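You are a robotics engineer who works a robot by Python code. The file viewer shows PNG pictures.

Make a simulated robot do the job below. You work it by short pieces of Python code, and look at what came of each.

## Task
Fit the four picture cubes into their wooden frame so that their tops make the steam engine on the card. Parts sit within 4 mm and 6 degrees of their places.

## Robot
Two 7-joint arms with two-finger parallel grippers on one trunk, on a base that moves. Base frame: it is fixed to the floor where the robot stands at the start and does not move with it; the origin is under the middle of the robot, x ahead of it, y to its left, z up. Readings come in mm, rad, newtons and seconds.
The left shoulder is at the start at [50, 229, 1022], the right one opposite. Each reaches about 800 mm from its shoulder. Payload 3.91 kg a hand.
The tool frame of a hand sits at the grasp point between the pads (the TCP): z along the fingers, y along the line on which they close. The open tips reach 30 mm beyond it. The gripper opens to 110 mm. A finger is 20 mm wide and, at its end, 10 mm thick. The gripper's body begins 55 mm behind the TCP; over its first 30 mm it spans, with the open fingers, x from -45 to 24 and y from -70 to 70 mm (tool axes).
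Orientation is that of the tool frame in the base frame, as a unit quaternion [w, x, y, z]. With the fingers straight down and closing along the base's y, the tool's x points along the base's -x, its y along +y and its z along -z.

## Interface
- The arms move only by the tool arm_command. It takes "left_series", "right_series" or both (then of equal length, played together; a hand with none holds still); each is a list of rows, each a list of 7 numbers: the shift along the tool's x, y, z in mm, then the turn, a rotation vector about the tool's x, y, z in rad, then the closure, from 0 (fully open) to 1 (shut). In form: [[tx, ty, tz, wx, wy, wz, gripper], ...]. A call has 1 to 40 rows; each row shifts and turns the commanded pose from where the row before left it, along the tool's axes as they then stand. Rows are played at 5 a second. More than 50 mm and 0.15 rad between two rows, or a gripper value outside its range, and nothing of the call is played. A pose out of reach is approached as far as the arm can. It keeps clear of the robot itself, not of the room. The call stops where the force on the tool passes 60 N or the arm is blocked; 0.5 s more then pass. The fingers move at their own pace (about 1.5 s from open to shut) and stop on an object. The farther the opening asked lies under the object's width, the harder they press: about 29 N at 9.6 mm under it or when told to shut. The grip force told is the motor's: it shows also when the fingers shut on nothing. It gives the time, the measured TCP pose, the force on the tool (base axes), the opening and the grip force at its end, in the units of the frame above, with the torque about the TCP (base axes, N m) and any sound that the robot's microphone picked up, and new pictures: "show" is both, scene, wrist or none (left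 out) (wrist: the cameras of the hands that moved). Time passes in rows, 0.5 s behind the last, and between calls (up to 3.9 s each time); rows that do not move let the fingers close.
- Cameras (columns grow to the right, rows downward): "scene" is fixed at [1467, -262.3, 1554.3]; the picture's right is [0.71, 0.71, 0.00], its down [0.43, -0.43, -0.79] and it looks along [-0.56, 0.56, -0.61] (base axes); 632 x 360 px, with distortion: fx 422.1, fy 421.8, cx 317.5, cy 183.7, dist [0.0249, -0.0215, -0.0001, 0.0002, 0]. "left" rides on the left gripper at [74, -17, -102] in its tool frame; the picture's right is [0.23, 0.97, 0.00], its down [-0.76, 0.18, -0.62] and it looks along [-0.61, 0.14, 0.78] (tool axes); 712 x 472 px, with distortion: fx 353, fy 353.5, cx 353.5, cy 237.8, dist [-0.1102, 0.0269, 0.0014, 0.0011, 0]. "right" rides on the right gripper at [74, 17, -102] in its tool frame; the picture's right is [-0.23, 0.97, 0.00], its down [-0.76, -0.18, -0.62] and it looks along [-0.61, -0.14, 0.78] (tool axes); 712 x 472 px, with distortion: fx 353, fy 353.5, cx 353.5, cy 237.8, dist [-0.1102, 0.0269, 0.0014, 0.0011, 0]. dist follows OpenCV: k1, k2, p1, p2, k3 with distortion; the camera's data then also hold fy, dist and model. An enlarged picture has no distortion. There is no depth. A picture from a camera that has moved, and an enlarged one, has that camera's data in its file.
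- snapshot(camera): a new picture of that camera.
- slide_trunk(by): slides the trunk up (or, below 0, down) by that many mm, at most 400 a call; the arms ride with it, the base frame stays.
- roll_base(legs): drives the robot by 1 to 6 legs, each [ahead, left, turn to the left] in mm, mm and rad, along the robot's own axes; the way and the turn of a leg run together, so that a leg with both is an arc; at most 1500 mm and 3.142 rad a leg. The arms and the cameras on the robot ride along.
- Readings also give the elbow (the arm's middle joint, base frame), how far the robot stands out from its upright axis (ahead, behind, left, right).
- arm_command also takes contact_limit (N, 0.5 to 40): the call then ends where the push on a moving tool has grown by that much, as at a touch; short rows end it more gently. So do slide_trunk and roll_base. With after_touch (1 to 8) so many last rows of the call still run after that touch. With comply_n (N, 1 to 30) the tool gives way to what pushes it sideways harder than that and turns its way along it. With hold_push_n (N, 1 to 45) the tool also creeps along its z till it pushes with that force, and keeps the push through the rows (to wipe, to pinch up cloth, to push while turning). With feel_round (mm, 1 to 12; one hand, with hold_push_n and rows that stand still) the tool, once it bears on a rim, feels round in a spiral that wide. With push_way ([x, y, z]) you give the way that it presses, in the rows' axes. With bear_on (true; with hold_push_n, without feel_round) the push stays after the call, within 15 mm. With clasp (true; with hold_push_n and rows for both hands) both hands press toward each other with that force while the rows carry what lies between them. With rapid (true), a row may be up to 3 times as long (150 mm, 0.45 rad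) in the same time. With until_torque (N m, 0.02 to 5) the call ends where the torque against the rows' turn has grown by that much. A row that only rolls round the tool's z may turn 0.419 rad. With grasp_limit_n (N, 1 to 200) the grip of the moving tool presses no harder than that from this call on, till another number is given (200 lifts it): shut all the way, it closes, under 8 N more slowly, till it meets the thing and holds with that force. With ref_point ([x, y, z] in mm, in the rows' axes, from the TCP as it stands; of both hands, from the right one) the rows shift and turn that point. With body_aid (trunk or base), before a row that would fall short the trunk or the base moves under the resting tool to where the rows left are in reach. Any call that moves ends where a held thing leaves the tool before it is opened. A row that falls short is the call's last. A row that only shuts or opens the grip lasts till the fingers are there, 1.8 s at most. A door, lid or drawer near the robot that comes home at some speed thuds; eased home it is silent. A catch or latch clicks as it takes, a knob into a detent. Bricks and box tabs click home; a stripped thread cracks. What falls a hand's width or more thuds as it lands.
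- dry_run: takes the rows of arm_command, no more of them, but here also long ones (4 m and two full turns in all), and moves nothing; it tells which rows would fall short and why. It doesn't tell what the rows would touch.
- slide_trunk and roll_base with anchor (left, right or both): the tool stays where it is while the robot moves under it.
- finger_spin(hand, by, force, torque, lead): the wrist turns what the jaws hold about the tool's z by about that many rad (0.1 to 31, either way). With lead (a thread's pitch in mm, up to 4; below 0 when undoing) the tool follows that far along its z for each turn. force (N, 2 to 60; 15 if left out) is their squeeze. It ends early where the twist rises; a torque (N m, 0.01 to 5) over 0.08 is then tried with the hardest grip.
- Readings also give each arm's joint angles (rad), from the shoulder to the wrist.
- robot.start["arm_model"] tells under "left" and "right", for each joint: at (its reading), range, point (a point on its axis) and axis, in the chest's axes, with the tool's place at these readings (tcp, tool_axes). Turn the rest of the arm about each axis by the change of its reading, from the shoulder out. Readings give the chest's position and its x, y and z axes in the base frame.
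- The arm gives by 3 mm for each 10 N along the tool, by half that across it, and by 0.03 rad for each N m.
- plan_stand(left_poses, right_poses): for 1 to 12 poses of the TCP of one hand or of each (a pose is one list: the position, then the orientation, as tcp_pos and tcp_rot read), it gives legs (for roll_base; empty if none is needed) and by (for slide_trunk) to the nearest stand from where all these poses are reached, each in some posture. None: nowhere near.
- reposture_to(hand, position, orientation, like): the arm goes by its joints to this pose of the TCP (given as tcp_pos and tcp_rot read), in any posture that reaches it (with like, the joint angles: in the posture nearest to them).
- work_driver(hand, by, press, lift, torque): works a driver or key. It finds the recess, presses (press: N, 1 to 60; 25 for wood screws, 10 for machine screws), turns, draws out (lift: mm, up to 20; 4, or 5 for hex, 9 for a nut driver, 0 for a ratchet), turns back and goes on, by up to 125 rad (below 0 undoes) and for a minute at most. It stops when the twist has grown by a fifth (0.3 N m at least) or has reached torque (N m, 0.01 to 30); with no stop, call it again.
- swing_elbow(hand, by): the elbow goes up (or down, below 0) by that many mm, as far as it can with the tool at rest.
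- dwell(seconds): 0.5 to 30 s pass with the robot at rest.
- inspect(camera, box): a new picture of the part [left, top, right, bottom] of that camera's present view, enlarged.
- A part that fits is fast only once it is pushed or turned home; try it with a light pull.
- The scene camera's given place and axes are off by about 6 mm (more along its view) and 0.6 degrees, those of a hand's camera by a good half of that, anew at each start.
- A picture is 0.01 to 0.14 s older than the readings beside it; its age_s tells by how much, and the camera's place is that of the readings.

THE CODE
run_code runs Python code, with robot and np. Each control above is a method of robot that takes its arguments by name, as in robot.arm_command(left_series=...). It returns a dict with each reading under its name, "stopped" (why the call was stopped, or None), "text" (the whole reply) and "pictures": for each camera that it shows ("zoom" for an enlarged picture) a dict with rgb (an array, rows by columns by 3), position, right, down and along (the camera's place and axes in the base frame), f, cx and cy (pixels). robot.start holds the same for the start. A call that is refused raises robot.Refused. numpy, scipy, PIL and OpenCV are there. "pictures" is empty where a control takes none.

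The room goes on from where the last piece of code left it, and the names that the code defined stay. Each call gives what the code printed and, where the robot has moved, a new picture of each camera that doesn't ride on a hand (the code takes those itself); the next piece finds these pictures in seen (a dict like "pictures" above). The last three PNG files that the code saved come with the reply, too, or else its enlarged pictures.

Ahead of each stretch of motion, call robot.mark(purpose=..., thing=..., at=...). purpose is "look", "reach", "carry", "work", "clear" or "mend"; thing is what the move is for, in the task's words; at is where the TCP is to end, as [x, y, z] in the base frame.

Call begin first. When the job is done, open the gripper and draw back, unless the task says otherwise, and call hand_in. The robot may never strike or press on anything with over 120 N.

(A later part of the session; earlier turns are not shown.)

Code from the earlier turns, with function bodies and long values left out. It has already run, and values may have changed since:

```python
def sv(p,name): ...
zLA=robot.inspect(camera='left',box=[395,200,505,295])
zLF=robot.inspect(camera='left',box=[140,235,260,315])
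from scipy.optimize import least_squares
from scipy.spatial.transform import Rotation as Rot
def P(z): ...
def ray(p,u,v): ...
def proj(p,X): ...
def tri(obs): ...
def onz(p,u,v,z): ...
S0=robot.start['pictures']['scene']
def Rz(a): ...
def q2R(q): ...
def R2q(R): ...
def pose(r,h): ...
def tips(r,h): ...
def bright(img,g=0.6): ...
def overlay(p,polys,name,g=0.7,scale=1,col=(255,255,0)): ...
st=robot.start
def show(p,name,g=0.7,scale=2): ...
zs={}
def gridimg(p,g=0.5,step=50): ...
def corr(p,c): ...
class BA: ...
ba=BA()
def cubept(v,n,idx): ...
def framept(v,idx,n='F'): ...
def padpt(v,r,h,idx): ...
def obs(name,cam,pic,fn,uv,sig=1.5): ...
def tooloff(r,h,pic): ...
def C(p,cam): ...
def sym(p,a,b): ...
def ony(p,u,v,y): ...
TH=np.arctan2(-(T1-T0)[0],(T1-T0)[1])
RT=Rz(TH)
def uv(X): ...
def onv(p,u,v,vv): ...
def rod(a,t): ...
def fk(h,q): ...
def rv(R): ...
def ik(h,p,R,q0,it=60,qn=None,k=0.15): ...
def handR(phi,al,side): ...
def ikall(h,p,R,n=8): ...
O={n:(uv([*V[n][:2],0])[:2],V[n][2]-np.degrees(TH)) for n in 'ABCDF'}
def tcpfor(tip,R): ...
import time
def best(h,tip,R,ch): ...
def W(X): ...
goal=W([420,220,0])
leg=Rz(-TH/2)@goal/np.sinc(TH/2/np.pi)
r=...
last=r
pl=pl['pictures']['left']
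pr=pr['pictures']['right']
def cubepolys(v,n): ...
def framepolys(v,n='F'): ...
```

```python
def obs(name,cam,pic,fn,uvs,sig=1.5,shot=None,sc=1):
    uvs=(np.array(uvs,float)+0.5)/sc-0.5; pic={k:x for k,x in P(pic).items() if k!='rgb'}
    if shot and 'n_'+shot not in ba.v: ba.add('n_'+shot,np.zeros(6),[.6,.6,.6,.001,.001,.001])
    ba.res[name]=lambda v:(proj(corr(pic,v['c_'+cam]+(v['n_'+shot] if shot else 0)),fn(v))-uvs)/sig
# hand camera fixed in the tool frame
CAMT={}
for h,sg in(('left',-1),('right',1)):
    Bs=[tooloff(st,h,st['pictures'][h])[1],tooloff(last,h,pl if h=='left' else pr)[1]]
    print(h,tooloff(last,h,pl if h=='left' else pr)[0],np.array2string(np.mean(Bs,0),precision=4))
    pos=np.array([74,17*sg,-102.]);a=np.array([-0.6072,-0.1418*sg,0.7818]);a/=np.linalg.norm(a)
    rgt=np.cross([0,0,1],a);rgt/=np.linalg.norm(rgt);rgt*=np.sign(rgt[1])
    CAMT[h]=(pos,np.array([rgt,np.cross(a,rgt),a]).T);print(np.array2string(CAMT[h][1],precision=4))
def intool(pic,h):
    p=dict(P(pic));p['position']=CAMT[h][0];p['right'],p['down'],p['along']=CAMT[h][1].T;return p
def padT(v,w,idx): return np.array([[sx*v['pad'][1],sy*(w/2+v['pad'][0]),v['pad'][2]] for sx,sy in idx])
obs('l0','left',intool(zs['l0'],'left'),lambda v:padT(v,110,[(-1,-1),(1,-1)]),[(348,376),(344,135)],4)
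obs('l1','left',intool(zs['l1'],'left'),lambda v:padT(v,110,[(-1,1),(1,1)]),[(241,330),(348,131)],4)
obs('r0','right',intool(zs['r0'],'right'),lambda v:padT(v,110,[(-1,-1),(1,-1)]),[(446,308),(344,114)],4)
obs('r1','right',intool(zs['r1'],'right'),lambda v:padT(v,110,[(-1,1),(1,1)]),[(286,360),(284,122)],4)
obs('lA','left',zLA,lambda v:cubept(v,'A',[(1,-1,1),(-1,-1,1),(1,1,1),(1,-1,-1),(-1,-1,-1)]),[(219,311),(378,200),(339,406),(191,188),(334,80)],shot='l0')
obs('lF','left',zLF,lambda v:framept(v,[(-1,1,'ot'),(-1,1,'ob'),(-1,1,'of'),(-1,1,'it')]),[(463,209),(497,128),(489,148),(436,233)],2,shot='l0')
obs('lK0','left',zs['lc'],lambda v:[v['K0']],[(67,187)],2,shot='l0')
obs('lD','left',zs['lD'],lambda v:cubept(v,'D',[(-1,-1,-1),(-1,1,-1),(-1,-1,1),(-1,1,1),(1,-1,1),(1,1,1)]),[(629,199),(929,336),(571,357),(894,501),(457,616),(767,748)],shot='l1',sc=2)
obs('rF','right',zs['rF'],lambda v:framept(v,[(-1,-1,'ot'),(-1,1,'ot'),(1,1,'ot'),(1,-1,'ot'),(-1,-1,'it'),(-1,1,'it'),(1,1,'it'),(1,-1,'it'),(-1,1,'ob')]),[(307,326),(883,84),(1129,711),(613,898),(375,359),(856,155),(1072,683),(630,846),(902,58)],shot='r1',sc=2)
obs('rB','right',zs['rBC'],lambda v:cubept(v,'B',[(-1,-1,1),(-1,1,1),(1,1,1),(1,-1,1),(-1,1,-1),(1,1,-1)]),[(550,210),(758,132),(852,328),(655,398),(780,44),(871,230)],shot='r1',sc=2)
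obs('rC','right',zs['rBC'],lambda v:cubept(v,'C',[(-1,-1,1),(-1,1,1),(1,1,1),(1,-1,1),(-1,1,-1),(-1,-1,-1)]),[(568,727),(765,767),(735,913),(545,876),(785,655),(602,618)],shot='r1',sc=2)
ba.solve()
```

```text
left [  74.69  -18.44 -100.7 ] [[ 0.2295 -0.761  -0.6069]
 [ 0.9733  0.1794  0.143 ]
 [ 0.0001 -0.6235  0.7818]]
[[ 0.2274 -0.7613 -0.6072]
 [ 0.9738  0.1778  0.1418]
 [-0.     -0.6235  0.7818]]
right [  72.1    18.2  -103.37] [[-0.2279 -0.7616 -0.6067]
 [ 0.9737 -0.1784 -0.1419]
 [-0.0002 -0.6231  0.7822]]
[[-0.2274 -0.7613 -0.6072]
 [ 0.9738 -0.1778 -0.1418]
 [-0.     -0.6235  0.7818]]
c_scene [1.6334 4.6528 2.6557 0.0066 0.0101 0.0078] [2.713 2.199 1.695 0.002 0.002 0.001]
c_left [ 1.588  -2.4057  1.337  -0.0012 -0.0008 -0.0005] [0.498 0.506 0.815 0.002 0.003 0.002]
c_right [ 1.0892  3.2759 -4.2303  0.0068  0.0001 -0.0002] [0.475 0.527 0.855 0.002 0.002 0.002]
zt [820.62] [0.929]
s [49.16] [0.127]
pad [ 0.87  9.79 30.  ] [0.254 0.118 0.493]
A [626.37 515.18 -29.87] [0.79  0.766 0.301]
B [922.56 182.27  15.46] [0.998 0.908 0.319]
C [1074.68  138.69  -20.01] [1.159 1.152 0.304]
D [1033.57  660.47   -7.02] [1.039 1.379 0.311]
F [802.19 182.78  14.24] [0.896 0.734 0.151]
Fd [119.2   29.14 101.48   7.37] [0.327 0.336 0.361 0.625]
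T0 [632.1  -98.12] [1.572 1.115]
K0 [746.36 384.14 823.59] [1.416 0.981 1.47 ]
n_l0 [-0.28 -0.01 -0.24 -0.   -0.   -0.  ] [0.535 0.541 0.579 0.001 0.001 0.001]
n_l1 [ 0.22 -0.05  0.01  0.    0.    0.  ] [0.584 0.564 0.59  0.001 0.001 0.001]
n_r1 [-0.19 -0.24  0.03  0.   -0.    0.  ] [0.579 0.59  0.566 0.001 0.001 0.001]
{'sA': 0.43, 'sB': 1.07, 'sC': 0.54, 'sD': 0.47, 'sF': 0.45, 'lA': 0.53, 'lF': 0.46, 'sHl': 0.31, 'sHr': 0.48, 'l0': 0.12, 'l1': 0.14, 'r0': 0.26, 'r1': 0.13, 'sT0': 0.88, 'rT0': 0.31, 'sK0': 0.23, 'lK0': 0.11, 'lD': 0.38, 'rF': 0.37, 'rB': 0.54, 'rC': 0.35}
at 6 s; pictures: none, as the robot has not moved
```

```python
from scipy.spatial.transform import Slerp
def T(p,R):
    M=np.eye(4);M[:3,:3]=R;M[:3,3]=p;return M
def Tr(*p): return T(p,np.eye(3))
inv=np.linalg.inv
def cur(h,r=None): return T(*pose(r or last,h))
def G(w): return float(np.clip(1-w/110,0,1))
def cubeT(n):
    v=ba.v;return T([*v[n][:2],v['zt'][0]+v['s'][0]/2],Rz(np.radians(v[n][2])))
def frameT(n='F'):
    v=ba.v;return T([*v[n][:2],v['zt'][0]+v['Fd'][3]+v['s'][0]/2],Rz(np.radians(v[n][2])))
def graspT(tip,R): return T(tcpfor(tip,R),R)
def path(keys,ws,v=42,w=0.135,sm=3.0,n=None):
    """keys: poses, ws: openings; v: mm per row (one or per leg). Gives poses and openings per row, corners rounded."""
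    vs=np.broadcast_to(v,len(keys)-1)
    d=[max(np.linalg.norm(b[:3,3]-a[:3,3])/s,np.linalg.norm(rv(a[:3,:3].T@b[:3,:3]))/w,1e-3) for a,b,s in zip(keys,keys[1:],vs)]
    t=np.r_[0,np.cumsum(d)];N=n or int(np.ceil(t[-1]+sm));sl=Slerp(t,Rot.from_matrix([k[:3,:3] for k in keys]))
    ps=np.array([k[:3,3] for k in keys]);out=[];wo=[]
    for i in range(1,N+1):
        tt=np.clip((t[-1]+sm)*i/N-np.linspace(0,sm,15),0,t[-1])
        out.append(T([np.interp(tt,t,ps[:,j]).mean() for j in range(3)],sl(tt).mean().as_matrix()));wo.append(np.interp(tt[0],t,ws))
    return out,wo
def rows(T0_,poses,ws):
    out=[]
    for M,w in zip(poses,ws):
        D=inv(T0_)@M;out.append([float(x) for x in (*D[:3,3],*rv(D[:3,:3]),G(w))]);T0_=M
    return out
def mk(keys,ws,**k): return rows(keys[0],*path(keys,ws,**k))
def chestT(r=None):
    r=r or last;return T(r['chest position'],np.array(r['chest axes']).T)
def carddist(X):
    x=uv(X);lo=np.array([790,281,821]);hi=np.array([928-max(0,min(x[2],1035)-821)*0.42,484,1035])
    return np.linalg.norm(np.maximum(0,np.maximum(lo-x,x-hi)))
def handpts(h):
    sg=-1 if h=='left' else 1
    return np.array([[x,y,z] for x in(-45,24) for y in(-75,0,75) for z in(-55,-115)]+[[x,17*sg+y,z] for x in(60,105) for y in(-25,25) for z in(-85,-140)]+[[x,y,30] for x in(-10,10) for y in(-50,50)])
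def sim(h,poses,q0=None,pr=True):
    q=np.array(last[h+'_joint angles'] if q0 is None else q0);Cc=chestT();Ci=inv(Cc);mm=9;em=0;cd=1e9;zl=1e9
    for M in poses:
        L=Ci@M;q,e,m,pts=ik(h,L[:3,3],L[:3,:3],q,it=12,k=0.05)
        pts=pts@Cc[:3,:3].T+Cc[:3,3];hp=handpts(h)@M[:3,:3].T+M[:3,3]
        mm=min(mm,m);em=max(em,e);zl=min(zl,hp[:-4,2].min(),pts[5,2]-55)
        cd=min([cd]+[carddist(x) for x in hp]+[carddist(a+(b-a)*s)-55 for a,b in((pts[1],pts[3]),(pts[3],pts[5]),(pts[5],pts[6])) for s in np.linspace(0,1,7)])
    if pr: print(h,len(poses),'q',q,'margin %.2f err %.1f card %.0f low %.0f'%(mm,em,cd,zl-821),'elbow',uv(pts[3]))
    return q
def longrows(keys,w=75): return rows(keys[0],keys[1:],[w]*(len(keys)-1))
Ry=lambda a:Rot.from_euler('y',a,degrees=True).as_matrix()
OFF=25.5
CELL=dict(B=(-1,-1),C=(-1,1),D=(1,-1),A=(1,1))
for al in(20,25):
    gB=graspT([11.5,0,-3],handR(0,al,1))
    pickB=cubeT('B')@gB;preB=pickB@Tr(0,0,-60)
    placeB=frameT()@T([-OFF,-OFF,0],Ry(-90))@gB
    keys=[cur('right'),preB,pickB,Tr(0,0,70)@pickB,Tr(0,0,65)@placeB,placeB]
    q=None
    for a,b in zip(keys,keys[1:]): q=sim('right',path([a,b],[75,75])[0],q)
    print(robot.dry_run(right_series=longrows(keys))['text'])
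print(rv(cur('right')[:3,:3].T@preB[:3,:3]))
```

```text
right 26 q [ 1.42  0.15 -1.75  0.57 -1.38  1.67  0.28] margin 0.07 err 0.0 card 132 low 149 elbow [ 770.53  -32.65 1172.87]
right 5 q [ 1.32  0.2  -1.71  0.66 -1.46  1.59  0.33] margin 0.34 err 0.0 card 159 low 93 elbow [ 762.26  -46.74 1141.59]
right 5 q [ 1.44  0.28 -1.7   0.84 -1.41  1.68  0.42] margin 0.33 err 0.0 card 160 low 100 elbow [ 765.56  -72.5  1180.39]
right 15 q [ 1.67  0.33 -2.57  2.49 -2.86  1.84  2.62] margin 0.00 err 399.2 card 156 low 95 elbow [ 762.21  -95.63 1233.23]
right 5 q [ 1.58 -0.01 -2.57  2.3  -2.86  1.87  3.  ] margin 0.00 err 218.3 card 156 low 30 elbow [ 774.97    7.96 1208.69]
right hand would fall short: row 4, 5 (row 4: joint 5 at its end (1 is at the shoulder); short by 55.0 mm and 0.471 rad; another posture of the arm reaches the last pose; with body_aid the robot looks for a place from which the rows are in reach)
right 26 q [ 1.37 -0.09 -1.71  0.08 -1.45  1.8   0.04] margin 0.00 err 10.5 card 131 low 135 elbow [ 765.34   41.55 1158.92]
right 5 q [ 1.28  0.02 -1.62  0.28 -1.54  1.7   0.14] margin 0.00 err 9.2 card 161 low 81 elbow [ 761.45    9.17 1130.62]
right 5 q [ 1.41  0.18 -1.66  0.63 -1.43  1.79  0.32] margin 0.22 err 0.0 card 162 low 88 elbow [ 769.19  -41.83 1170.42]
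right 15 q [ 1.43  0.84 -2.47  2.51 -2.86  1.67  2.07] margin 0.00 err 356.3 card 156 low 103 elbow [ 677.01 -228.69 1176.89]
right 5 q [ 1.61  0.12 -2.57  2.33 -2.86  1.75  2.87] margin 0.00 err 177.0 card 162 low 38 elbow [ 774.44  -31.99 1215.74]
right hand would fall short: row 1, 2, 4, 5 (row 1: the arm is stretched; short by 14.0 mm and 0.087 rad; another posture of the arm reaches the last pose; with body_aid the robot looks for a place from which the rows are in reach)
[ 0.65 -0.05  2.94]
at 6 s; pictures: scene
```

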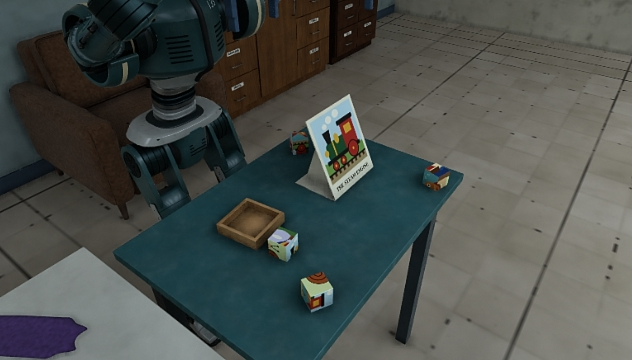

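```python
def sols(h,M,pr=True):
    L=inv(chestT())@M;o=ikall(h,L[:3,3],L[:3,:3])
    if pr:
        for q,m,pts in o: print('   ',q,round(m,2),'elbow',uv((chestT()@np.r_[pts[3],1])[:3]))
    return o
for s in(1,-1):
    gB=graspT([11.5,0,-3],handR(0,20,s))
    pickB=cubeT('B')@gB;placeB=frameT()@T([-OFF,-OFF,0],Ry(-90))@gB
    print('pick',s);sols('right',pickB);print('place');sols('right',placeB)
def TW(p,R): return T(W(p),RT@R)
for roll in(0,90,180,270):
    print('recv',roll);sols('right',TW([780,180,1150],handR(-90,90,-1)@Rz(np.radians(roll))))
```

```text
pick 1
    [ 1.31  0.2  -1.69  0.66 -1.48  1.59  0.33] 0.41 elbow [ 761.82  -46.94 1140.08]
    [ 1.21  0.19 -1.38  0.66  1.37 -1.69 -2.82] 0.18 elbow [ 754.45  -46.23 1116.67]
    [ 1.07 -0.38  0.91  0.66 -1.04 -1.8   2.85] 0.02 elbow [ 728.48   95.58 1092.78]
place
    [-0.22  0.82 -0.81  2.2   2.24  0.88  1.47] 0.31 elbow [ 429.77 -222.38 1001.62]
    [-0.05  0.9  -1.01  2.2  -0.9  -0.99 -1.56] 0.31 elbow [ 464.79 -238.94 1016.16]
    [-0.64 -0.31  0.07  2.2   0.62 -0.45  2.25] 0.09 elbow [303.1   86.77 973.6 ]
    [-0.64 -0.31  0.07  2.2  -2.52  0.45 -0.89] 0.09 elbow [303.18  86.95 973.62]
pick -1
    [ 1.18  0.19 -1.29  0.66  1.29 -1.72  0.32] 0.29 elbow [ 752.38  -44.66 1110.61]
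    [ 1.3   0.2  -1.66  0.66 -1.5   1.6  -2.81] 0.19 elbow [ 761.24  -47.1  1138.08]
    [ 1.02  0.08 -0.69  0.66  0.68 -1.89  0.2 ] 0.12 elbow [ 737.4   -18.47 1073.24]
    [ 0.98 -0.27  0.45  0.66 -0.59 -1.9  -0.19] 0.1 elbow [ 724.63   69.55 1069.23]
place
    [-0.59  0.27 -0.26  2.2  -0.54 -0.42  0.67] 0.31 elbow [314.3  -85.26 962.  ]
    [-0.06  0.9  -1.01  2.2   2.25  0.99 -1.56] 0.31 elbow [ 464.17 -238.63 1015.81]
    [-0.31  0.75 -0.7   2.2  -0.89 -0.81  1.39] 0.31 elbow [ 408.68 -208.87  993.31]
recv 0
    [ 0.73  0.93 -0.84  2.16 -0.75  0.62 -1.14] 0.35 elbow [ 606.08 -246.45 1084.57]
    [ 0.47  0.7  -0.48  2.16  2.04 -0.86  2.27] 0.35 elbow [ 590.27 -199.02 1013.08]
    [ 1.86  0.98 -2.18  2.16 -2.51 -0.57  0.79] 0.35 elbow [ 647.04 -254.23 1264.62]
recv 90
    [ 0.99  1.03 -1.16  2.16 -0.43  0.52  0.15] 0.35 elbow [ 616.92 -262.11 1132.96]
    [ 0.34  0.42 -0.24  2.16  1.81 -1.15 -2.31] 0.35 elbow [ 578.95 -127.9   959.83]
    [ 1.99  0.92 -2.33  2.16 -2.35 -0.63  2.23] 0.23 elbow [ 653.05 -243.74 1290.45]
recv 180
    [ 1.09  1.05 -1.28  2.16 -0.31  0.5   1.62] 0.35 elbow [ 620.33 -264.84 1148.03]
    [ 0.37  0.51 -0.31  2.16  1.87 -1.06 -0.77] 0.35 elbow [ 581.91 -152.33  974.  ]
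    [ 1.71  1.03 -1.99  2.16 -2.7  -0.52 -2.19] 0.16 elbow [ 640.82 -261.77 1237.84]
recv 270
    [ 1.71  1.03 -2.    2.16  0.45  0.52  2.52] 0.35 elbow [ 641.12 -261.5  1238.86]
    [ 0.4   0.58 -0.37  2.16 -1.21  0.98 -2.37] 0.35 elbow [ 584.82 -170.89  987.38]
    [ 0.38  0.53 -0.32  2.16  1.89 -1.04  0.79] 0.35 elbow [ 582.64 -157.43  977.43]
    [ 1.85  0.99 -2.16  2.16 -2.53 -0.56 -0.77] 0.33 elbow [ 646.5  -255.02 1262.32]
at 6 s; pictures: none, as the robot has not moved
```

```python
CMD={}
def mark(p,thing,M): robot.mark(purpose=p,thing=thing,at=[float(x) for x in M[:3,3]])
def report(r,hs):
    print('t',r['t'],'stopped',r['stopped'],{k:v for k,v in r.items() if k not in st and k!='pictures'})
    for h in hs:
        M=cur(h,r);print(h,M[:3,3],'err',M[:3,3]-CMD[h][:3,3],np.degrees(rv(M[:3,:3]@CMD[h][:3,:3].T)),'F',r[h+'_wrist_force'],'w',r[h+'_gripper_width'],r[h+'_gripper_force'],'q',r[h+'_joint angles'],'elbow',uv(r[h+'_elbow']))
    print('chest',r['chest position'])
def go(plan,show='wrist',pk={},**kw):
    """plan: hand -> (keys, openings[, speeds])"""
    global last
    def pp(h,n=None):
        a=plan[h];return path(a[0],a[1],n=n,**({'v':a[2]} if len(a)>2 else {}),**pk)
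    n=max(len(pp(h)[0]) for h in plan)
    args={h+'_series':rows(plan[h][0][0],*pp(h,n)) for h in plan}
    if show: args['show']=show
    r=robot.arm_command(**args,**kw);last=r
    for h in plan: CMD[h]=plan[h][0][-1]
    report(r,plan);return r
def zoomon(cam,pts,pic,margin=1.25,minw=None):
    q=proj(C(pic,cam),pts);Wd,H=(632,360) if cam=='scene' else (712,472)
    c=(q.min(0)+q.max(0))/2;s=(q.max(0)-q.min(0))*margin
    w=min(Wd,max(s[0],s[1]*Wd/H,minw or Wd/6));h=w*H/Wd
    l=np.clip(c[0]-w/2,0,Wd-w);t=np.clip(c[1]-h/2,0,H-h)
    return P(robot.inspect(camera=cam,box=[int(l),int(t),int(l+w),int(t+h)]))
gB=graspT([11.5,0,-3],handR(0,20,1))
pickB=cubeT('B')@gB;preB=pickB@Tr(0,0,-55)
mark('reach','picture cube with the chimney',pickB)
r=go({'right':([cur('right'),preB@Tr(-15,0,-40),preB],[110,76,76])})
pr=r['pictures']['right']
zs['rB2']=zoomon('right',np.vstack(cubepolys(ba.v,'B')),pr)
overlay(C(pr,'right'),cubepolys(ba.v,'B')+framepolys(ba.v),'o1.png',scale=2)
overlay(C(zs['rB2'],'right'),cubepolys(ba.v,'B'),'o2.png',scale=2)
```

```text
t 12.0 stopped None {"right joints allow a turn about the tool's z of": [2.793, -3.316]}
right [963.  191.5 922. ] err [ 1.33 -1.59 -0.08] [-0.08 -0.02 -0.05] F [-0.6, 0.8, -0.1] w 77.2 0.2 q [1.536, 0.106, -2.21, 0.581, -0.944, 1.545, 0.236] elbow [ 777.42  -23.27 1200.6 ]
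chest [381.0, 277.0, 1221.8]
at 12 s; pictures: scene, o1.png, o2.png
```

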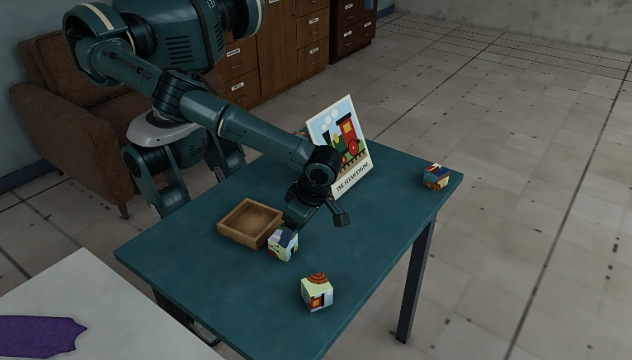

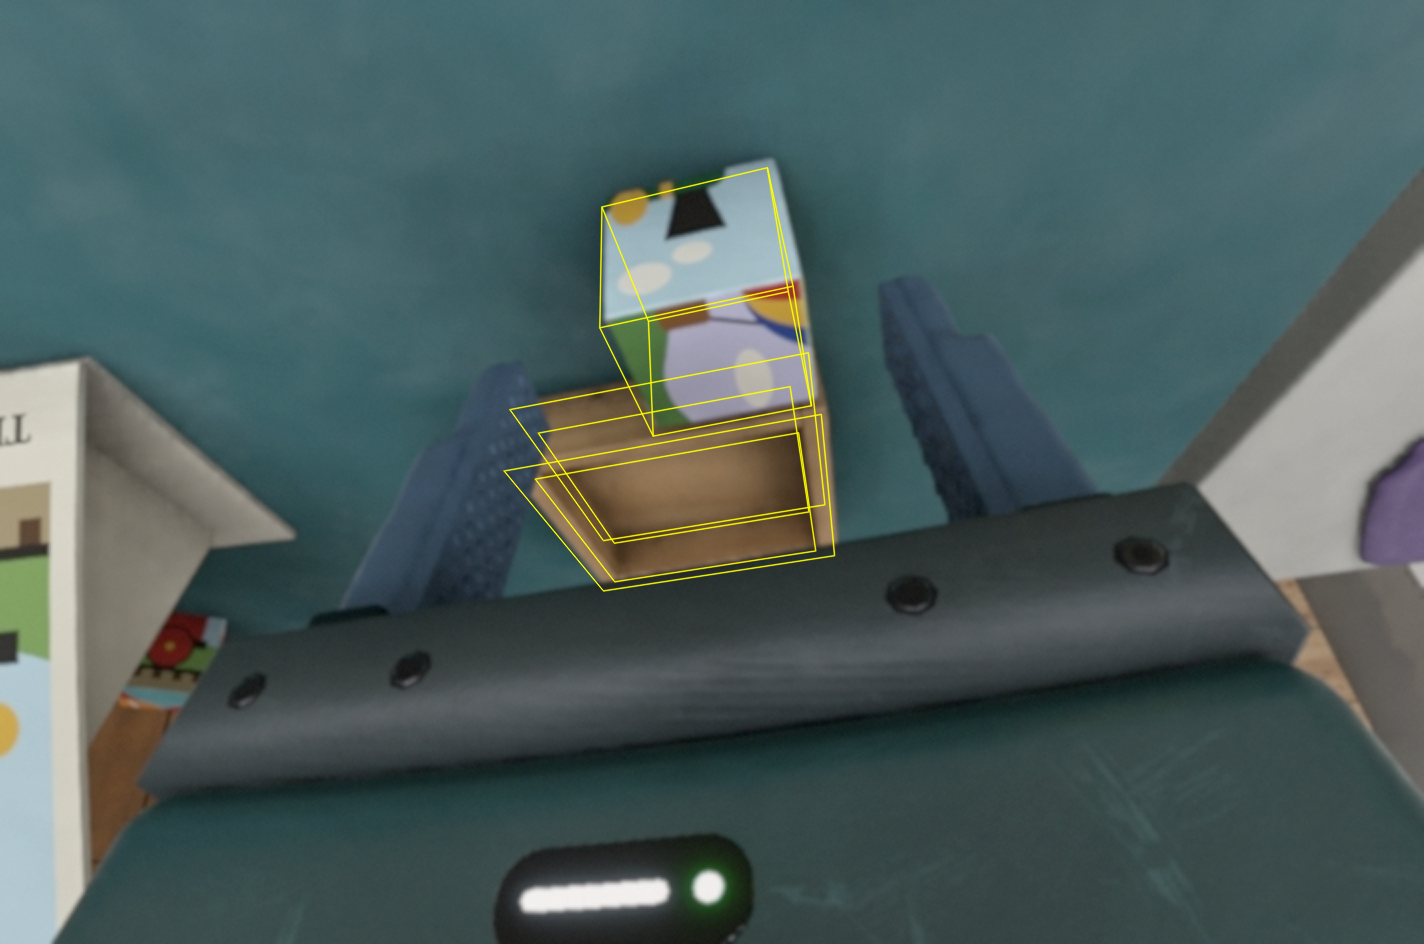

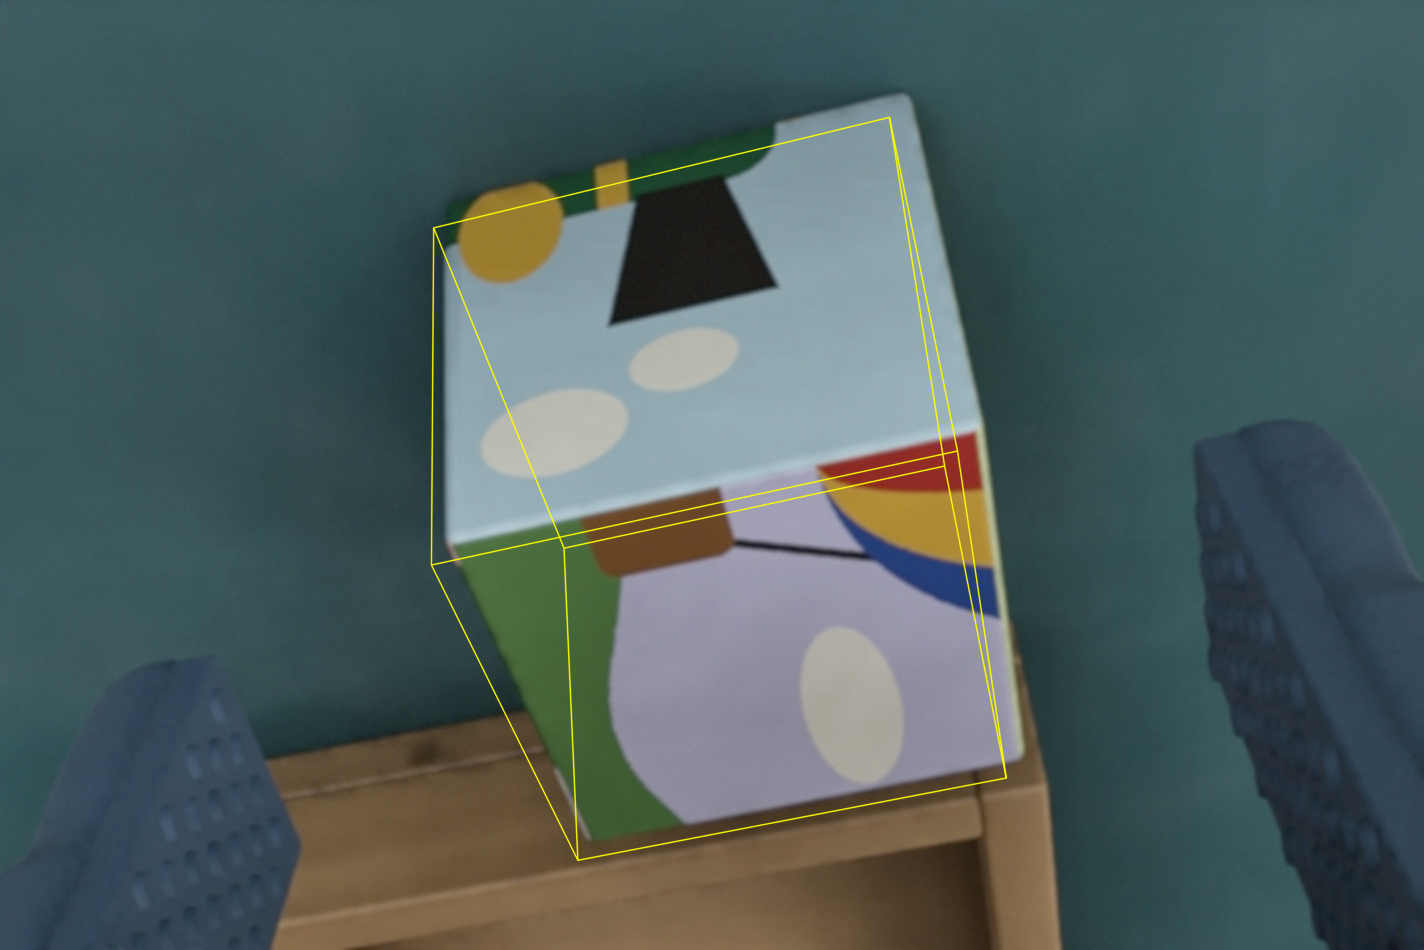

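```python
def fused(r,h,pic=None):
    pic=P(pic) if pic is not None else r['pictures'][h];M=cur(h,r)
    B=np.array([pic['right'],pic['down'],pic['along']]).T
    R=Rot.from_matrix([M[:3,:3],B@CAMT[h][1].T]).mean().as_matrix()
    return T((M[:3,3]+pic['position']-R@CAMT[h][0])/2,R)
def at(pic,h,M):
    p=dict(P(pic));p['position']=M[:3,3]+M[:3,:3]@CAMT[h][0];p['right'],p['down'],p['along']=(M[:3,:3]@CAMT[h][1]).T;return p
def fkw(r,h):
    p,R,_,_=fk(h,r[h+'_joint angles']);return chestT(r)@T(p,R)
Mr=fused(last,'right');print(cur('right')[:3,3],Mr[:3,3],fkw(last,'right')[:3,3],preB[:3,3])
obs('rB2','right',at(zs['rB2'],'right',Mr),lambda v:cubept(v,'B',[(1,1,-1),(1,-1,-1),(1,1,1),(1,-1,1),(-1,1,1),(-1,-1,1)]),[(447,203),(909,91),(445,543),(982,424),(589,843),(1025,758)],shot='r2',sc=2)
obs('r2f','right',intool(zs['rB2'],'right'),lambda v:padT(v,77.2,[(1,-1),(-1,-1),(1,1)]),[(214,655),(302,847),(1194,441)],4,sc=2)
ba.solve()
zs['rF2']=zoomon('right',np.vstack(framepolys(ba.v)),pr)
overlay(corr(at(zs['rF2'],'right',Mr),ba.v['c_right']+ba.v['n_r2']),framepolys(ba.v),'o1.png',scale=2)
t=tips(last,'right')
zs['s2']=zoomon('scene',np.vstack([t]+cubepolys(ba.v,'B')),S0)
overlay(C(zs['s2'],'scene'),[t[:4],t[4:]],'o2.png',scale=2)
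```

```text
[963.  191.5 922. ] [962.78 191.45 921.92] [962.7  191.86 922.88] [961.67 193.09 922.08]
c_scene [2.3679 7.4959 0.6769 0.0081 0.01   0.0085] [2.112 1.854 1.641 0.001 0.002 0.001]
c_left [ 1.8859 -2.7789  1.3129 -0.0034 -0.0026 -0.0008] [0.44  0.475 0.787 0.002 0.002 0.002]
c_right [ 1.295   2.7779 -4.0808  0.004  -0.0011 -0.0003] [0.399 0.455 0.803 0.002 0.002 0.002]
zt [820.38] [0.801]
s [49.23] [0.123]
pad [ 0.88  9.8  30.1 ] [0.236 0.114 0.494]
A [627.34 515.15 -29.87] [0.649 0.656 0.296]
B [924.36 181.25  15.32] [0.679 0.548 0.219]
C [1076.66  137.47  -20.06] [0.822 0.744 0.296]
D [1035.42  659.84   -7.07] [0.813 1.173 0.304]
F [803.7  181.97  14.2 ] [0.633 0.486 0.138]
Fd [119.33  29.15 101.59   7.33] [0.314 0.334 0.352 0.625]
T0 [633.53 -98.96] [1.385 0.989]
K0 [747.75 383.79 823.46] [1.309 0.86  1.388]
n_l0 [-0.24 -0.   -0.24  0.   -0.   -0.  ] [0.529 0.521 0.577 0.001 0.001 0.001]
n_l1 [ 0.12  0.06  0.01 -0.    0.    0.  ] [0.568 0.561 0.589 0.001 0.001 0.001]
n_r1 [-0.27 -0.12  0.15  0.   -0.   -0.  ] [0.58  0.571 0.564 0.001 0.001 0.001]
n_r2 [-0.4   0.54  0.38 -0.   -0.   -0.  ] [0.547 0.548 0.586 0.001 0.001 0.001]
{'sA': 0.44, 'sB': 1.12, 'sC': 0.49, 'sD': 0.46, 'sF': 0.46, 'lA': 0.53, 'lF': 0.44, 'sHl': 0.58, 'sHr': 1.15, 'l0': 0.13, 'l1': 0.12, 'r0': 0.28, 'r1': 0.27, 'sT0': 0.8, 'rT0': 0.28, 'sK0': 0.31, 'lK0': 0.14, 'lD': 0.33, 'rF': 0.37, 'rB': 0.6, 'rC': 0.41, 'rB2': 0.46, 'r2f': 0.15}
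at 12 s; pictures: o1.png, o2.png
```

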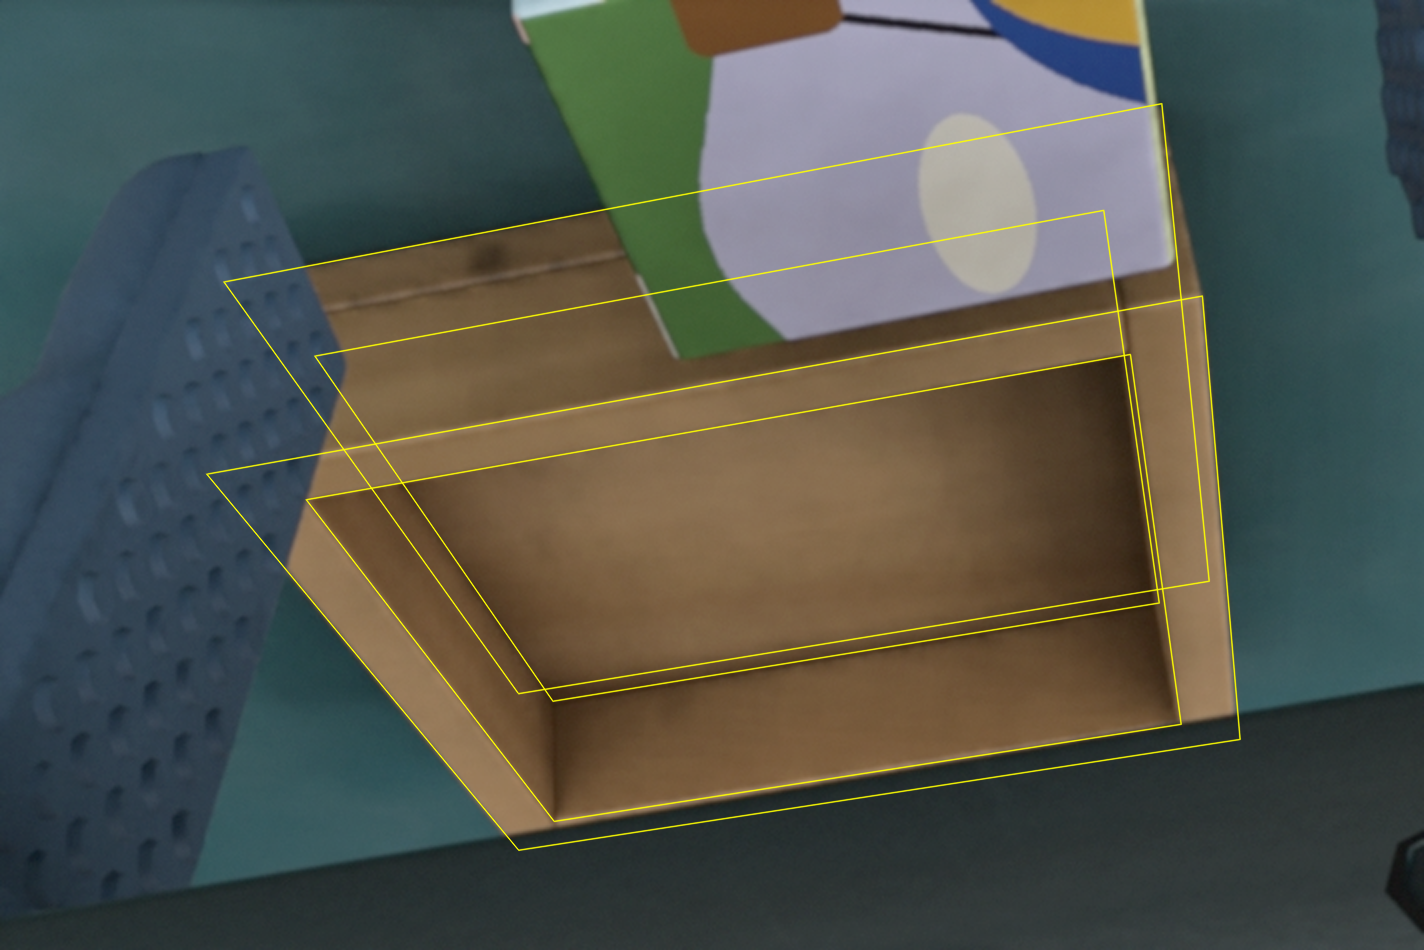

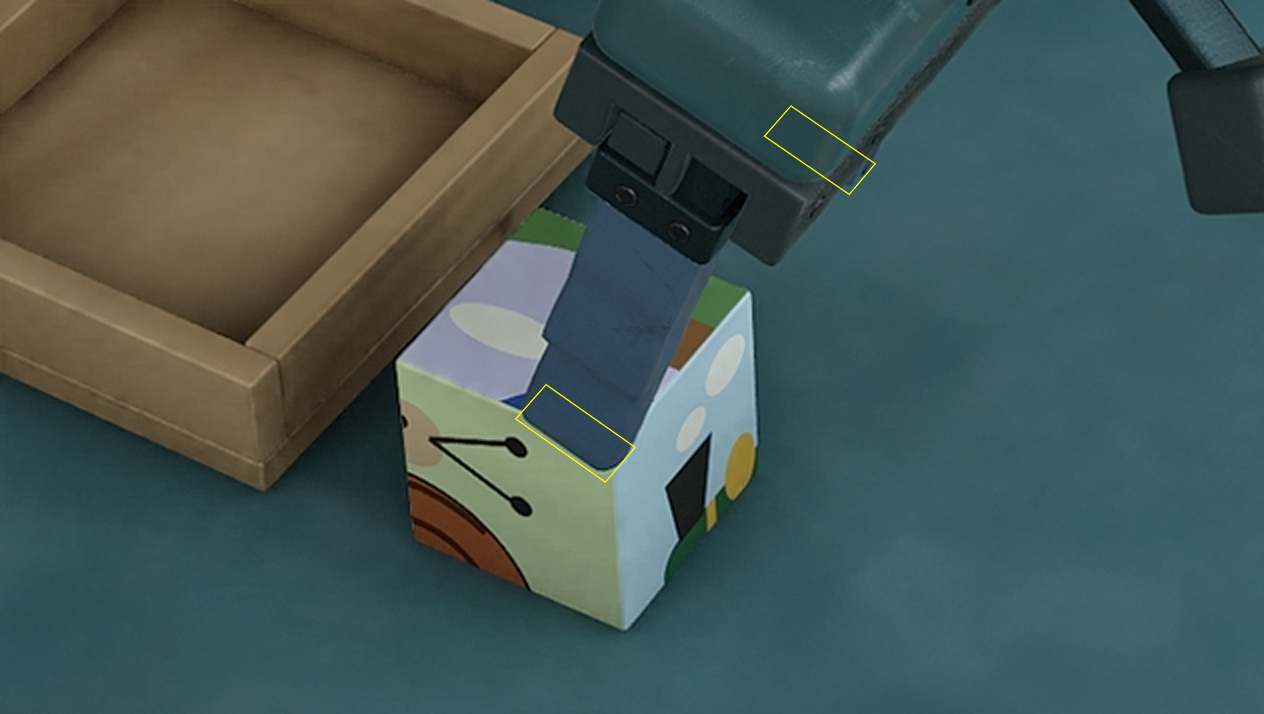

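```python
obs('sB','scene',zs['s2'],lambda v:cubept(v,'B',[(-1,-1,1),(1,1,1),(-1,-1,-1),(1,-1,-1)]),[(395,360),(751,291),(415,542),(625,632)],sc=2,sig=1)
obs('rF2','right',at(zs['rF2'],'right',Mr),lambda v:framept(v,[(1,-1,'it'),(1,-1,'ot'),(-1,1,'it'),(-1,1,'if'),(1,1,'it')]),[(1129,355),(1202,295),(555,821),(553,705),(307,500)],shot='r2',sc=2)
def refined(M,h,shot):
    n=ba.v['n_'+shot];Cm=T(*CAMT[h]);return M@Cm@T(n[:3],Rot.from_rotvec(n[3:]).as_matrix())@inv(Cm)
def run(h,rws,target,show='wrist',**kw):
    global last
    a={h+'_series':rws}
    if show:a['show']=show
    last=robot.arm_command(**a,**kw);CMD[h]=target;report(last,[h]);return last
HOLD=36
def still(w,n=1): return [[0,0,0,0,0,0,G(w)]]*n
M0=refined(Mr,'right','r2')
pickB=cubeT('B')@gB
upB=Tr(*W([-25,0,85]))@pickB
r=run('right',mk([M0,pickB],[76,76],v=25,sm=2)+still(76)+still(HOLD),pickB)
pr=r['pictures']['right'];Mr=fused(r,'right');print(Mr[:3,3]-pickB[:3,3])
zs['rB3']=zoomon('right',np.vstack(cubepolys(ba.v,'B')),pr)
overlay(C(at(zs['rB3'],'right',Mr),'right'),cubepolys(ba.v,'B'),'o1.png',scale=2)
```

```text
t 14.2 stopped None {'left_mean force': [0.04, -0.07, 0.12], 'right_mean force': [-0.11, 0.3, -0.18], "right joints allow a turn about the tool's z of": [2.793, -3.316]}
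right [945.9 187.8 871.2] err [0.55 0.8  1.01] [-0.12 -0.16 -0.25] F [0.7, 0.2, 0.7] w 49.5 29.3 q [1.461, 0.127, -2.218, 0.634, -0.972, 1.44, 0.267] elbow [ 772.18  -29.12 1175.3 ]
chest [380.9, 277.0, 1221.8]
[0.97 1.01 0.26]
at 14 s; pictures: scene, o1.png
```

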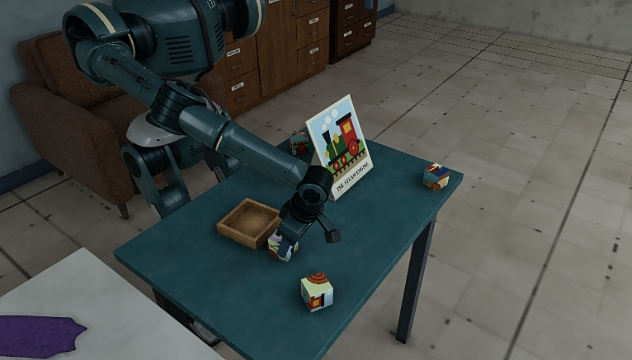

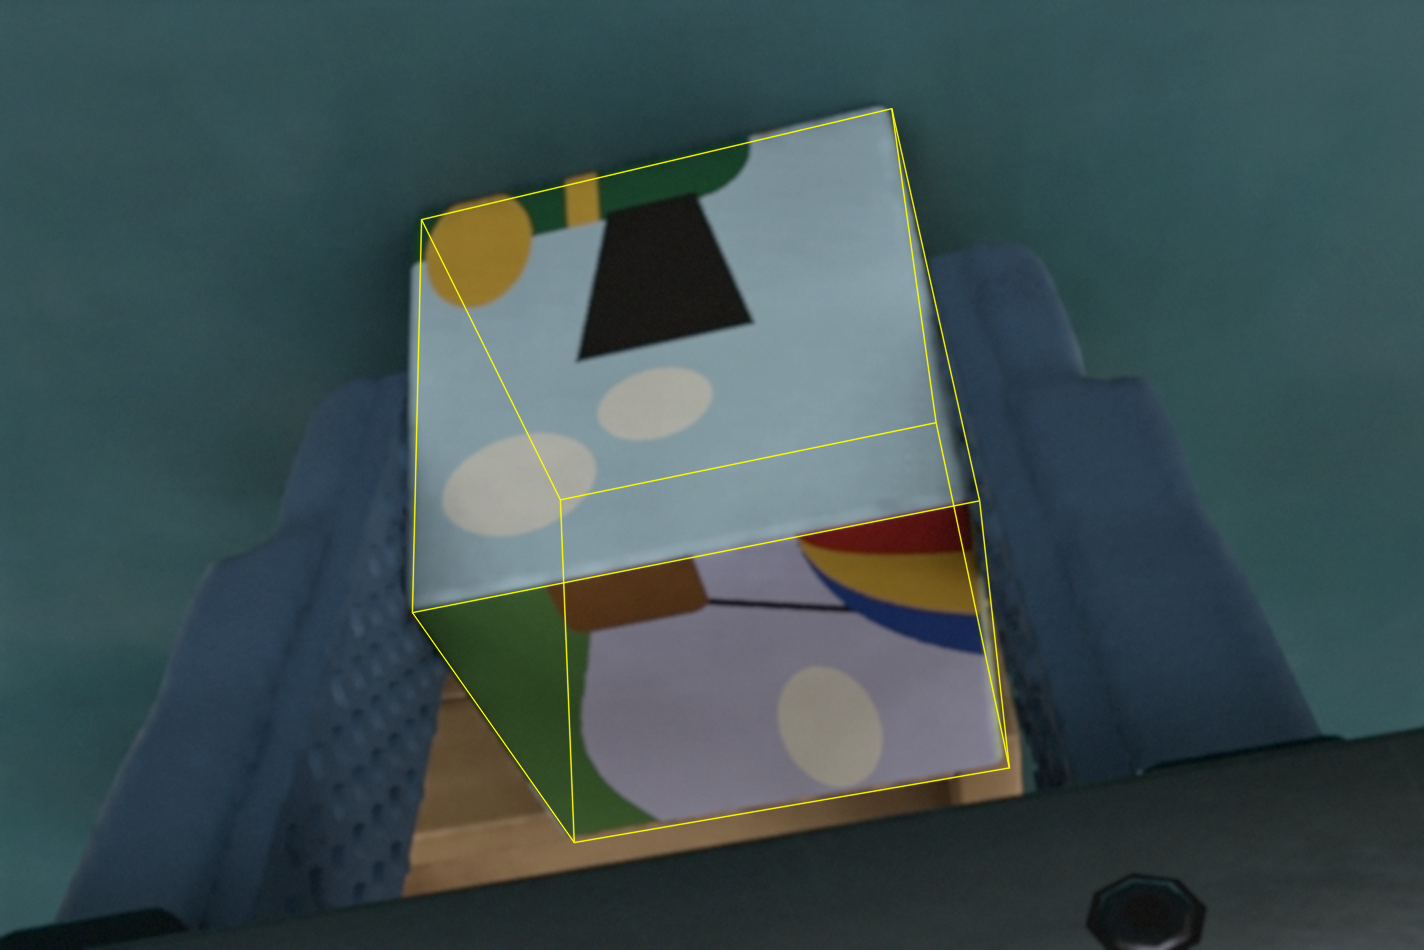

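```python
S=49.5
def fitcube(views,M0,prior=None,s=None):
    s=s or ba.v['s'][0]
    def Mx(x): return M0@T(x[:3],Rot.from_rotvec(x[3:]).as_matrix())
    def f(x):
        M=Mx(x);o=[]
        for pic,idx,uvs,sc in views:
            o.append((proj(pic,np.array(idx)*s/2@M[:3,:3].T+M[:3,3])-((np.array(uvs)+.5)/sc-.5)).ravel()/1.5)
        if prior is not None:o.append(x/np.array(prior))
        return np.concatenate(o)
    r=least_squares(f,np.zeros(6));print('shift',r.x[:3],'deg',np.degrees(r.x[3:]),'rms',np.sqrt(np.mean(r.fun**2)));return Mx(r.x)
def polysT(M,s=None):
    s=s or ba.v['s'][0]
    t=np.array([(-1,-1,1),(-1,1,1),(1,1,1),(1,-1,1)]);b=t*[1,1,-1];f=lambda i:np.array(i)*s/2@M[:3,:3].T+M[:3,3]
    return [f(t),f(b)]+[f([a,c]) for a,c in zip(t,b)]
hB=fitcube([(C(intool(zs['rB3'],'right'),'right'),[(1,1,-1),(1,-1,-1),(1,1,1),(1,-1,1),(-1,1,1),(-1,-1,1)],[(413,218),(886,104),(406,610),(975,498),(568,839),(1004,764)],2)],inv(gB))
def jlin(h,q0,q1,n=10):
    for s in np.linspace(0,1,n+1):
        p,R,pts,_=fk(h,np.array(q0)*(1-s)+np.array(q1)*s);M=chestT()@T(p,R)
        hp=handpts(h)@M[:3,:3].T+M[:3,3];pts=pts@chestT()[:3,:3].T+chestT()[:3,3]
        print('%.1f'%s,uv(M[:3,3]),uv(M[:3,2]),'wrist',uv(pts[5]),'elbow',uv(pts[3]),'low %.0f card %.0f'%(hp[:,2].min()-821,min(carddist(x) for x in hp)))
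upB=Tr(*W([-25,0,90]))@Mr
q0=sim('right',path([Mr,upB],[0,0])[0])
ovB=Tr(0,0,70)@frameT()@T([-OFF+2,-OFF+2,0],Ry(-90))@gB
o=sols('right',ovB)
L=inv(chestT())@ovB
for like in([0.3,1.1,-1.3,2.3,-0.9,-1.1,-1.5],[0.8,1.1,-1.8,2.3,-0.9,-1.3,-1.0],[1.2,0.9,-2.2,2.3,-0.9,-1.5,-0.7]):
    q1,e,m,_=ik('right',L[:3,3],L[:3,:3],like,qn=like);print(q1,e,m);jlin('right',q0,q1,6)
```

```text
shift [-0.79 -0.26 -0.35] deg [ 0.37 -0.12  0.11] rms 0.2673175131914477
right 6 q [ 1.54  0.37 -1.81  1.05 -1.29  1.63  0.53] margin 0.37 err 0.0 card 160 low 99 elbow [ 761.1   -99.98 1207.22]
    [-0.11  0.92 -0.84  2.42  2.45  1.05  1.33] 0.09 elbow [ 457.14 -242.92 1020.97]
    [ 0.06  0.99 -1.03  2.42 -0.7  -1.13 -1.7 ] 0.09 elbow [ 486.99 -255.53 1037.95]
    [-0.63 -0.33  0.01  2.42 -2.8   0.65 -0.64] 0.06 elbow [307.83  94.23 973.58]
    [-0.63 -0.35  0.02  2.42  0.36 -0.65  2.48] 0.05 elbow [308.79  98.81 974.86]
[ 0.3   1.04 -1.3   2.42 -0.7  -1.22 -1.58] 9.845568954283847e-14 0.09054198859155216
0.0 [938.07  58.02 960.44] [-0.34 -0.04 -0.94] wrist [1002.1    66.58 1139.12] elbow [ 761.1   -99.98 1207.22] low 108 card 164
0.2 [900.07 141.27 888.28] [-0.24  0.4  -0.88] wrist [ 946.05   65.52 1056.35] elbow [ 740.41 -132.22 1151.61] low 17 card 84
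0.3 [864.66 205.44 877.06] [-0.06  0.76 -0.65] wrist [ 877.04   61.78 1000.78] elbow [ 706.74 -163.05 1105.23] low 0 card 23
0.5 [846.43 225.7  900.16] [ 0.23  0.9  -0.37] wrist [802.85  54.95 971.19] elbow [ 663.58 -192.06 1071.42] low 23 card 6
0.7 [838.31 196.19 926.65] [ 0.57  0.79 -0.2 ] wrist [729.15  45.44 964.83] elbow [ 615.27 -218.85 1052.24] low 43 card 30
0.8 [820.33 128.4  940.03] [ 0.84  0.5  -0.2 ] wrist [659.85  34.25 978.51] elbow [ 566.58 -243.03 1048.31] low 67 card 93
1.0 [775.18  42.58 944.09] [ 0.93  0.1  -0.34] wrist [ 597.76   22.59 1009.06] elbow [ 522.25 -264.27 1058.72] low 100 card 181
[ 0.83  1.04 -1.86  2.42 -0.67 -1.39 -1.36] 1.2710574864626038e-13 0.09043520948706263
0.0 [938.07  58.02 960.44] [-0.34 -0.04 -0.94] wrist [1002.1    66.58 1139.12] elbow [ 761.1   -99.98 1207.22] low 108 card 164
0.2 [915.96 125.56 896.94] [-0.19  0.34 -0.92] wrist [ 951.81   60.62 1071.86] elbow [ 745.09 -132.44 1174.1 ] low 29 card 99
0.3 [886.32 182.48 880.34] [-0.01  0.68 -0.74] wrist [ 888.12   54.01 1020.31] elbow [ 722.15 -163.34 1145.5 ] low 6 card 44
0.5 [862.59 206.48 895.67] [ 0.25  0.84 -0.48] wrist [815.64  46.87 987.43] elbow [ 693.49 -192.27 1122.88] low 27 card 22
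0.7 [845.6  186.97 919.64] [ 0.56  0.78 -0.29] wrist [739.59  39.27 974.8 ] elbow [ 660.6  -218.88 1107.39] low 45 card 39
0.8 [822.22 127.46 935.54] [ 0.83  0.51 -0.25] wrist [665.29  31.19 982.47] elbow [ 625.23 -242.83 1099.79] low 67 card 95
1.0 [775.18  42.58 944.09] [ 0.93  0.1  -0.34] wrist [ 597.76   22.59 1009.07] elbow [ 589.22 -263.82 1100.46] low 100 card 181
[ 1.25  0.9  -2.33  2.42 -0.59 -1.56 -1.13] 1.7053025658242404e-13 0.09034603647392636
0.0 [938.07  58.02 960.44] [-0.34 -0.04 -0.94] wrist [1002.1    66.58 1139.12] elbow [ 761.1   -99.98 1207.22] low 108 card 164
0.2 [926.15 123.34 905.47] [-0.15  0.3  -0.94] wrist [ 954.69   66.43 1084.48] elbow [ 750.33 -126.12 1192.27] low 39 card 103
0.3 [899.76 178.83 887.48] [ 0.03  0.62 -0.79] wrist [ 894.51   61.65 1036.94] elbow [ 736.49 -151.42 1178.67] low 15 card 47
0.5 [872.87 203.93 896.96] [ 0.26  0.79 -0.55] wrist [ 823.97   53.39 1002.05] elbow [ 719.75 -175.64 1166.8 ] low 28 card 23
0.7 [850.76 187.08 915.98] [ 0.55  0.76 -0.36] wrist [747.19  43.19 984.29] elbow [ 700.39 -198.57 1156.98] low 47 card 38
0.8 [823.67 129.01 930.88] [ 0.81  0.51 -0.29] wrist [669.69  32.57 986.44] elbow [ 678.71 -219.97 1149.53] low 65 card 93
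1.0 [775.18  42.58 944.09] [ 0.93  0.1  -0.34] wrist [ 597.76   22.6  1009.08] elbow [ 655.06 -239.66 1144.7 ] low 100 card 181
at 14 s; pictures: none, as the robot has not moved
```

```python
def viaR(hd,pitch,R0,R1,s=0.7):
    Rm=Slerp([0,1],Rot.from_matrix([R0,R1]))(s).as_matrix()
    z=W([np.cos(np.radians(hd))*np.cos(np.radians(pitch)),np.sin(np.radians(hd))*np.cos(np.radians(pitch)),-np.sin(np.radians(pitch))])
    a=np.cross(Rm[:,2],z);return rod(a/np.linalg.norm(a),np.arccos(Rm[:,2]@z))@Rm
ovB=Tr(0,0,45)@frameT()@T([-OFF+1,-OFF+1,0],Ry(-90))@inv(hB)
def keysB(hd,pitch): return [Mr,Tr(0,0,35)@Mr,T(W([870,60,980]),viaR(hd,pitch,Mr[:3,:3],ovB[:3,:3])),Tr(0,0,25)@ovB,ovB]
t0=time.time()
for pitch in(0,10,20,30,40,50):
    row=[]
    for hd in(10,20,30,40,50,60):
        rw=mk(keysB(hd,pitch),[HOLD]*5)
        tx=robot.dry_run(right_series=rw)['text']
        row.append('OK(%d)'%len(rw) if tx.startswith('every') else tx[tx.find('(row'):][:28])
    print(pitch,row)
print(time.time()-t0)
```

```text
0 ['(row 13: joint 5 at its end ', '(row 20: the arm would meet ', '(row 21: the arm would meet ', '(row 22: the arm would meet ', 'OK(25)', 'OK(27)']
10 ['(row 12: joint 5 at its end ', '(row 18: the arm would meet ', '(row 19: the arm would meet ', '(row 20: the arm would meet ', '(row 22: the arm would meet ', 'OK(25)']
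20 ['(row 12: joint 5 at its end ', '(row 16: the arm would meet ', '(row 17: the arm would meet ', '(row 19: the arm would meet ', '(row 20: the arm would meet ', 'OK(23)']
30 ['(row 13: joint 5 at its end ', '(row 13: joint 5 at its end ', '(row 15: the arm would meet ', '(row 16: the arm would meet ', '(row 18: the arm would meet ', 'OK(21)']
40 ['(row 13: joint 5 at its end ', '(row 12: joint 5 at its end ', '(row 14: joint 5 at its end ', '(row 15: the arm would meet ', '(row 16: the arm would meet ', '(row 17: the arm would meet ']
50 ['(row 12: joint 5 at its end ', '(row 12: joint 5 at its end ', '(row 12: joint 5 at its end ', '(row 14: joint 5 at its end ', '(row 14: the arm would meet ', '(row 15: the arm would meet ']
22.637165307998657
at 14 s; pictures: scene
```

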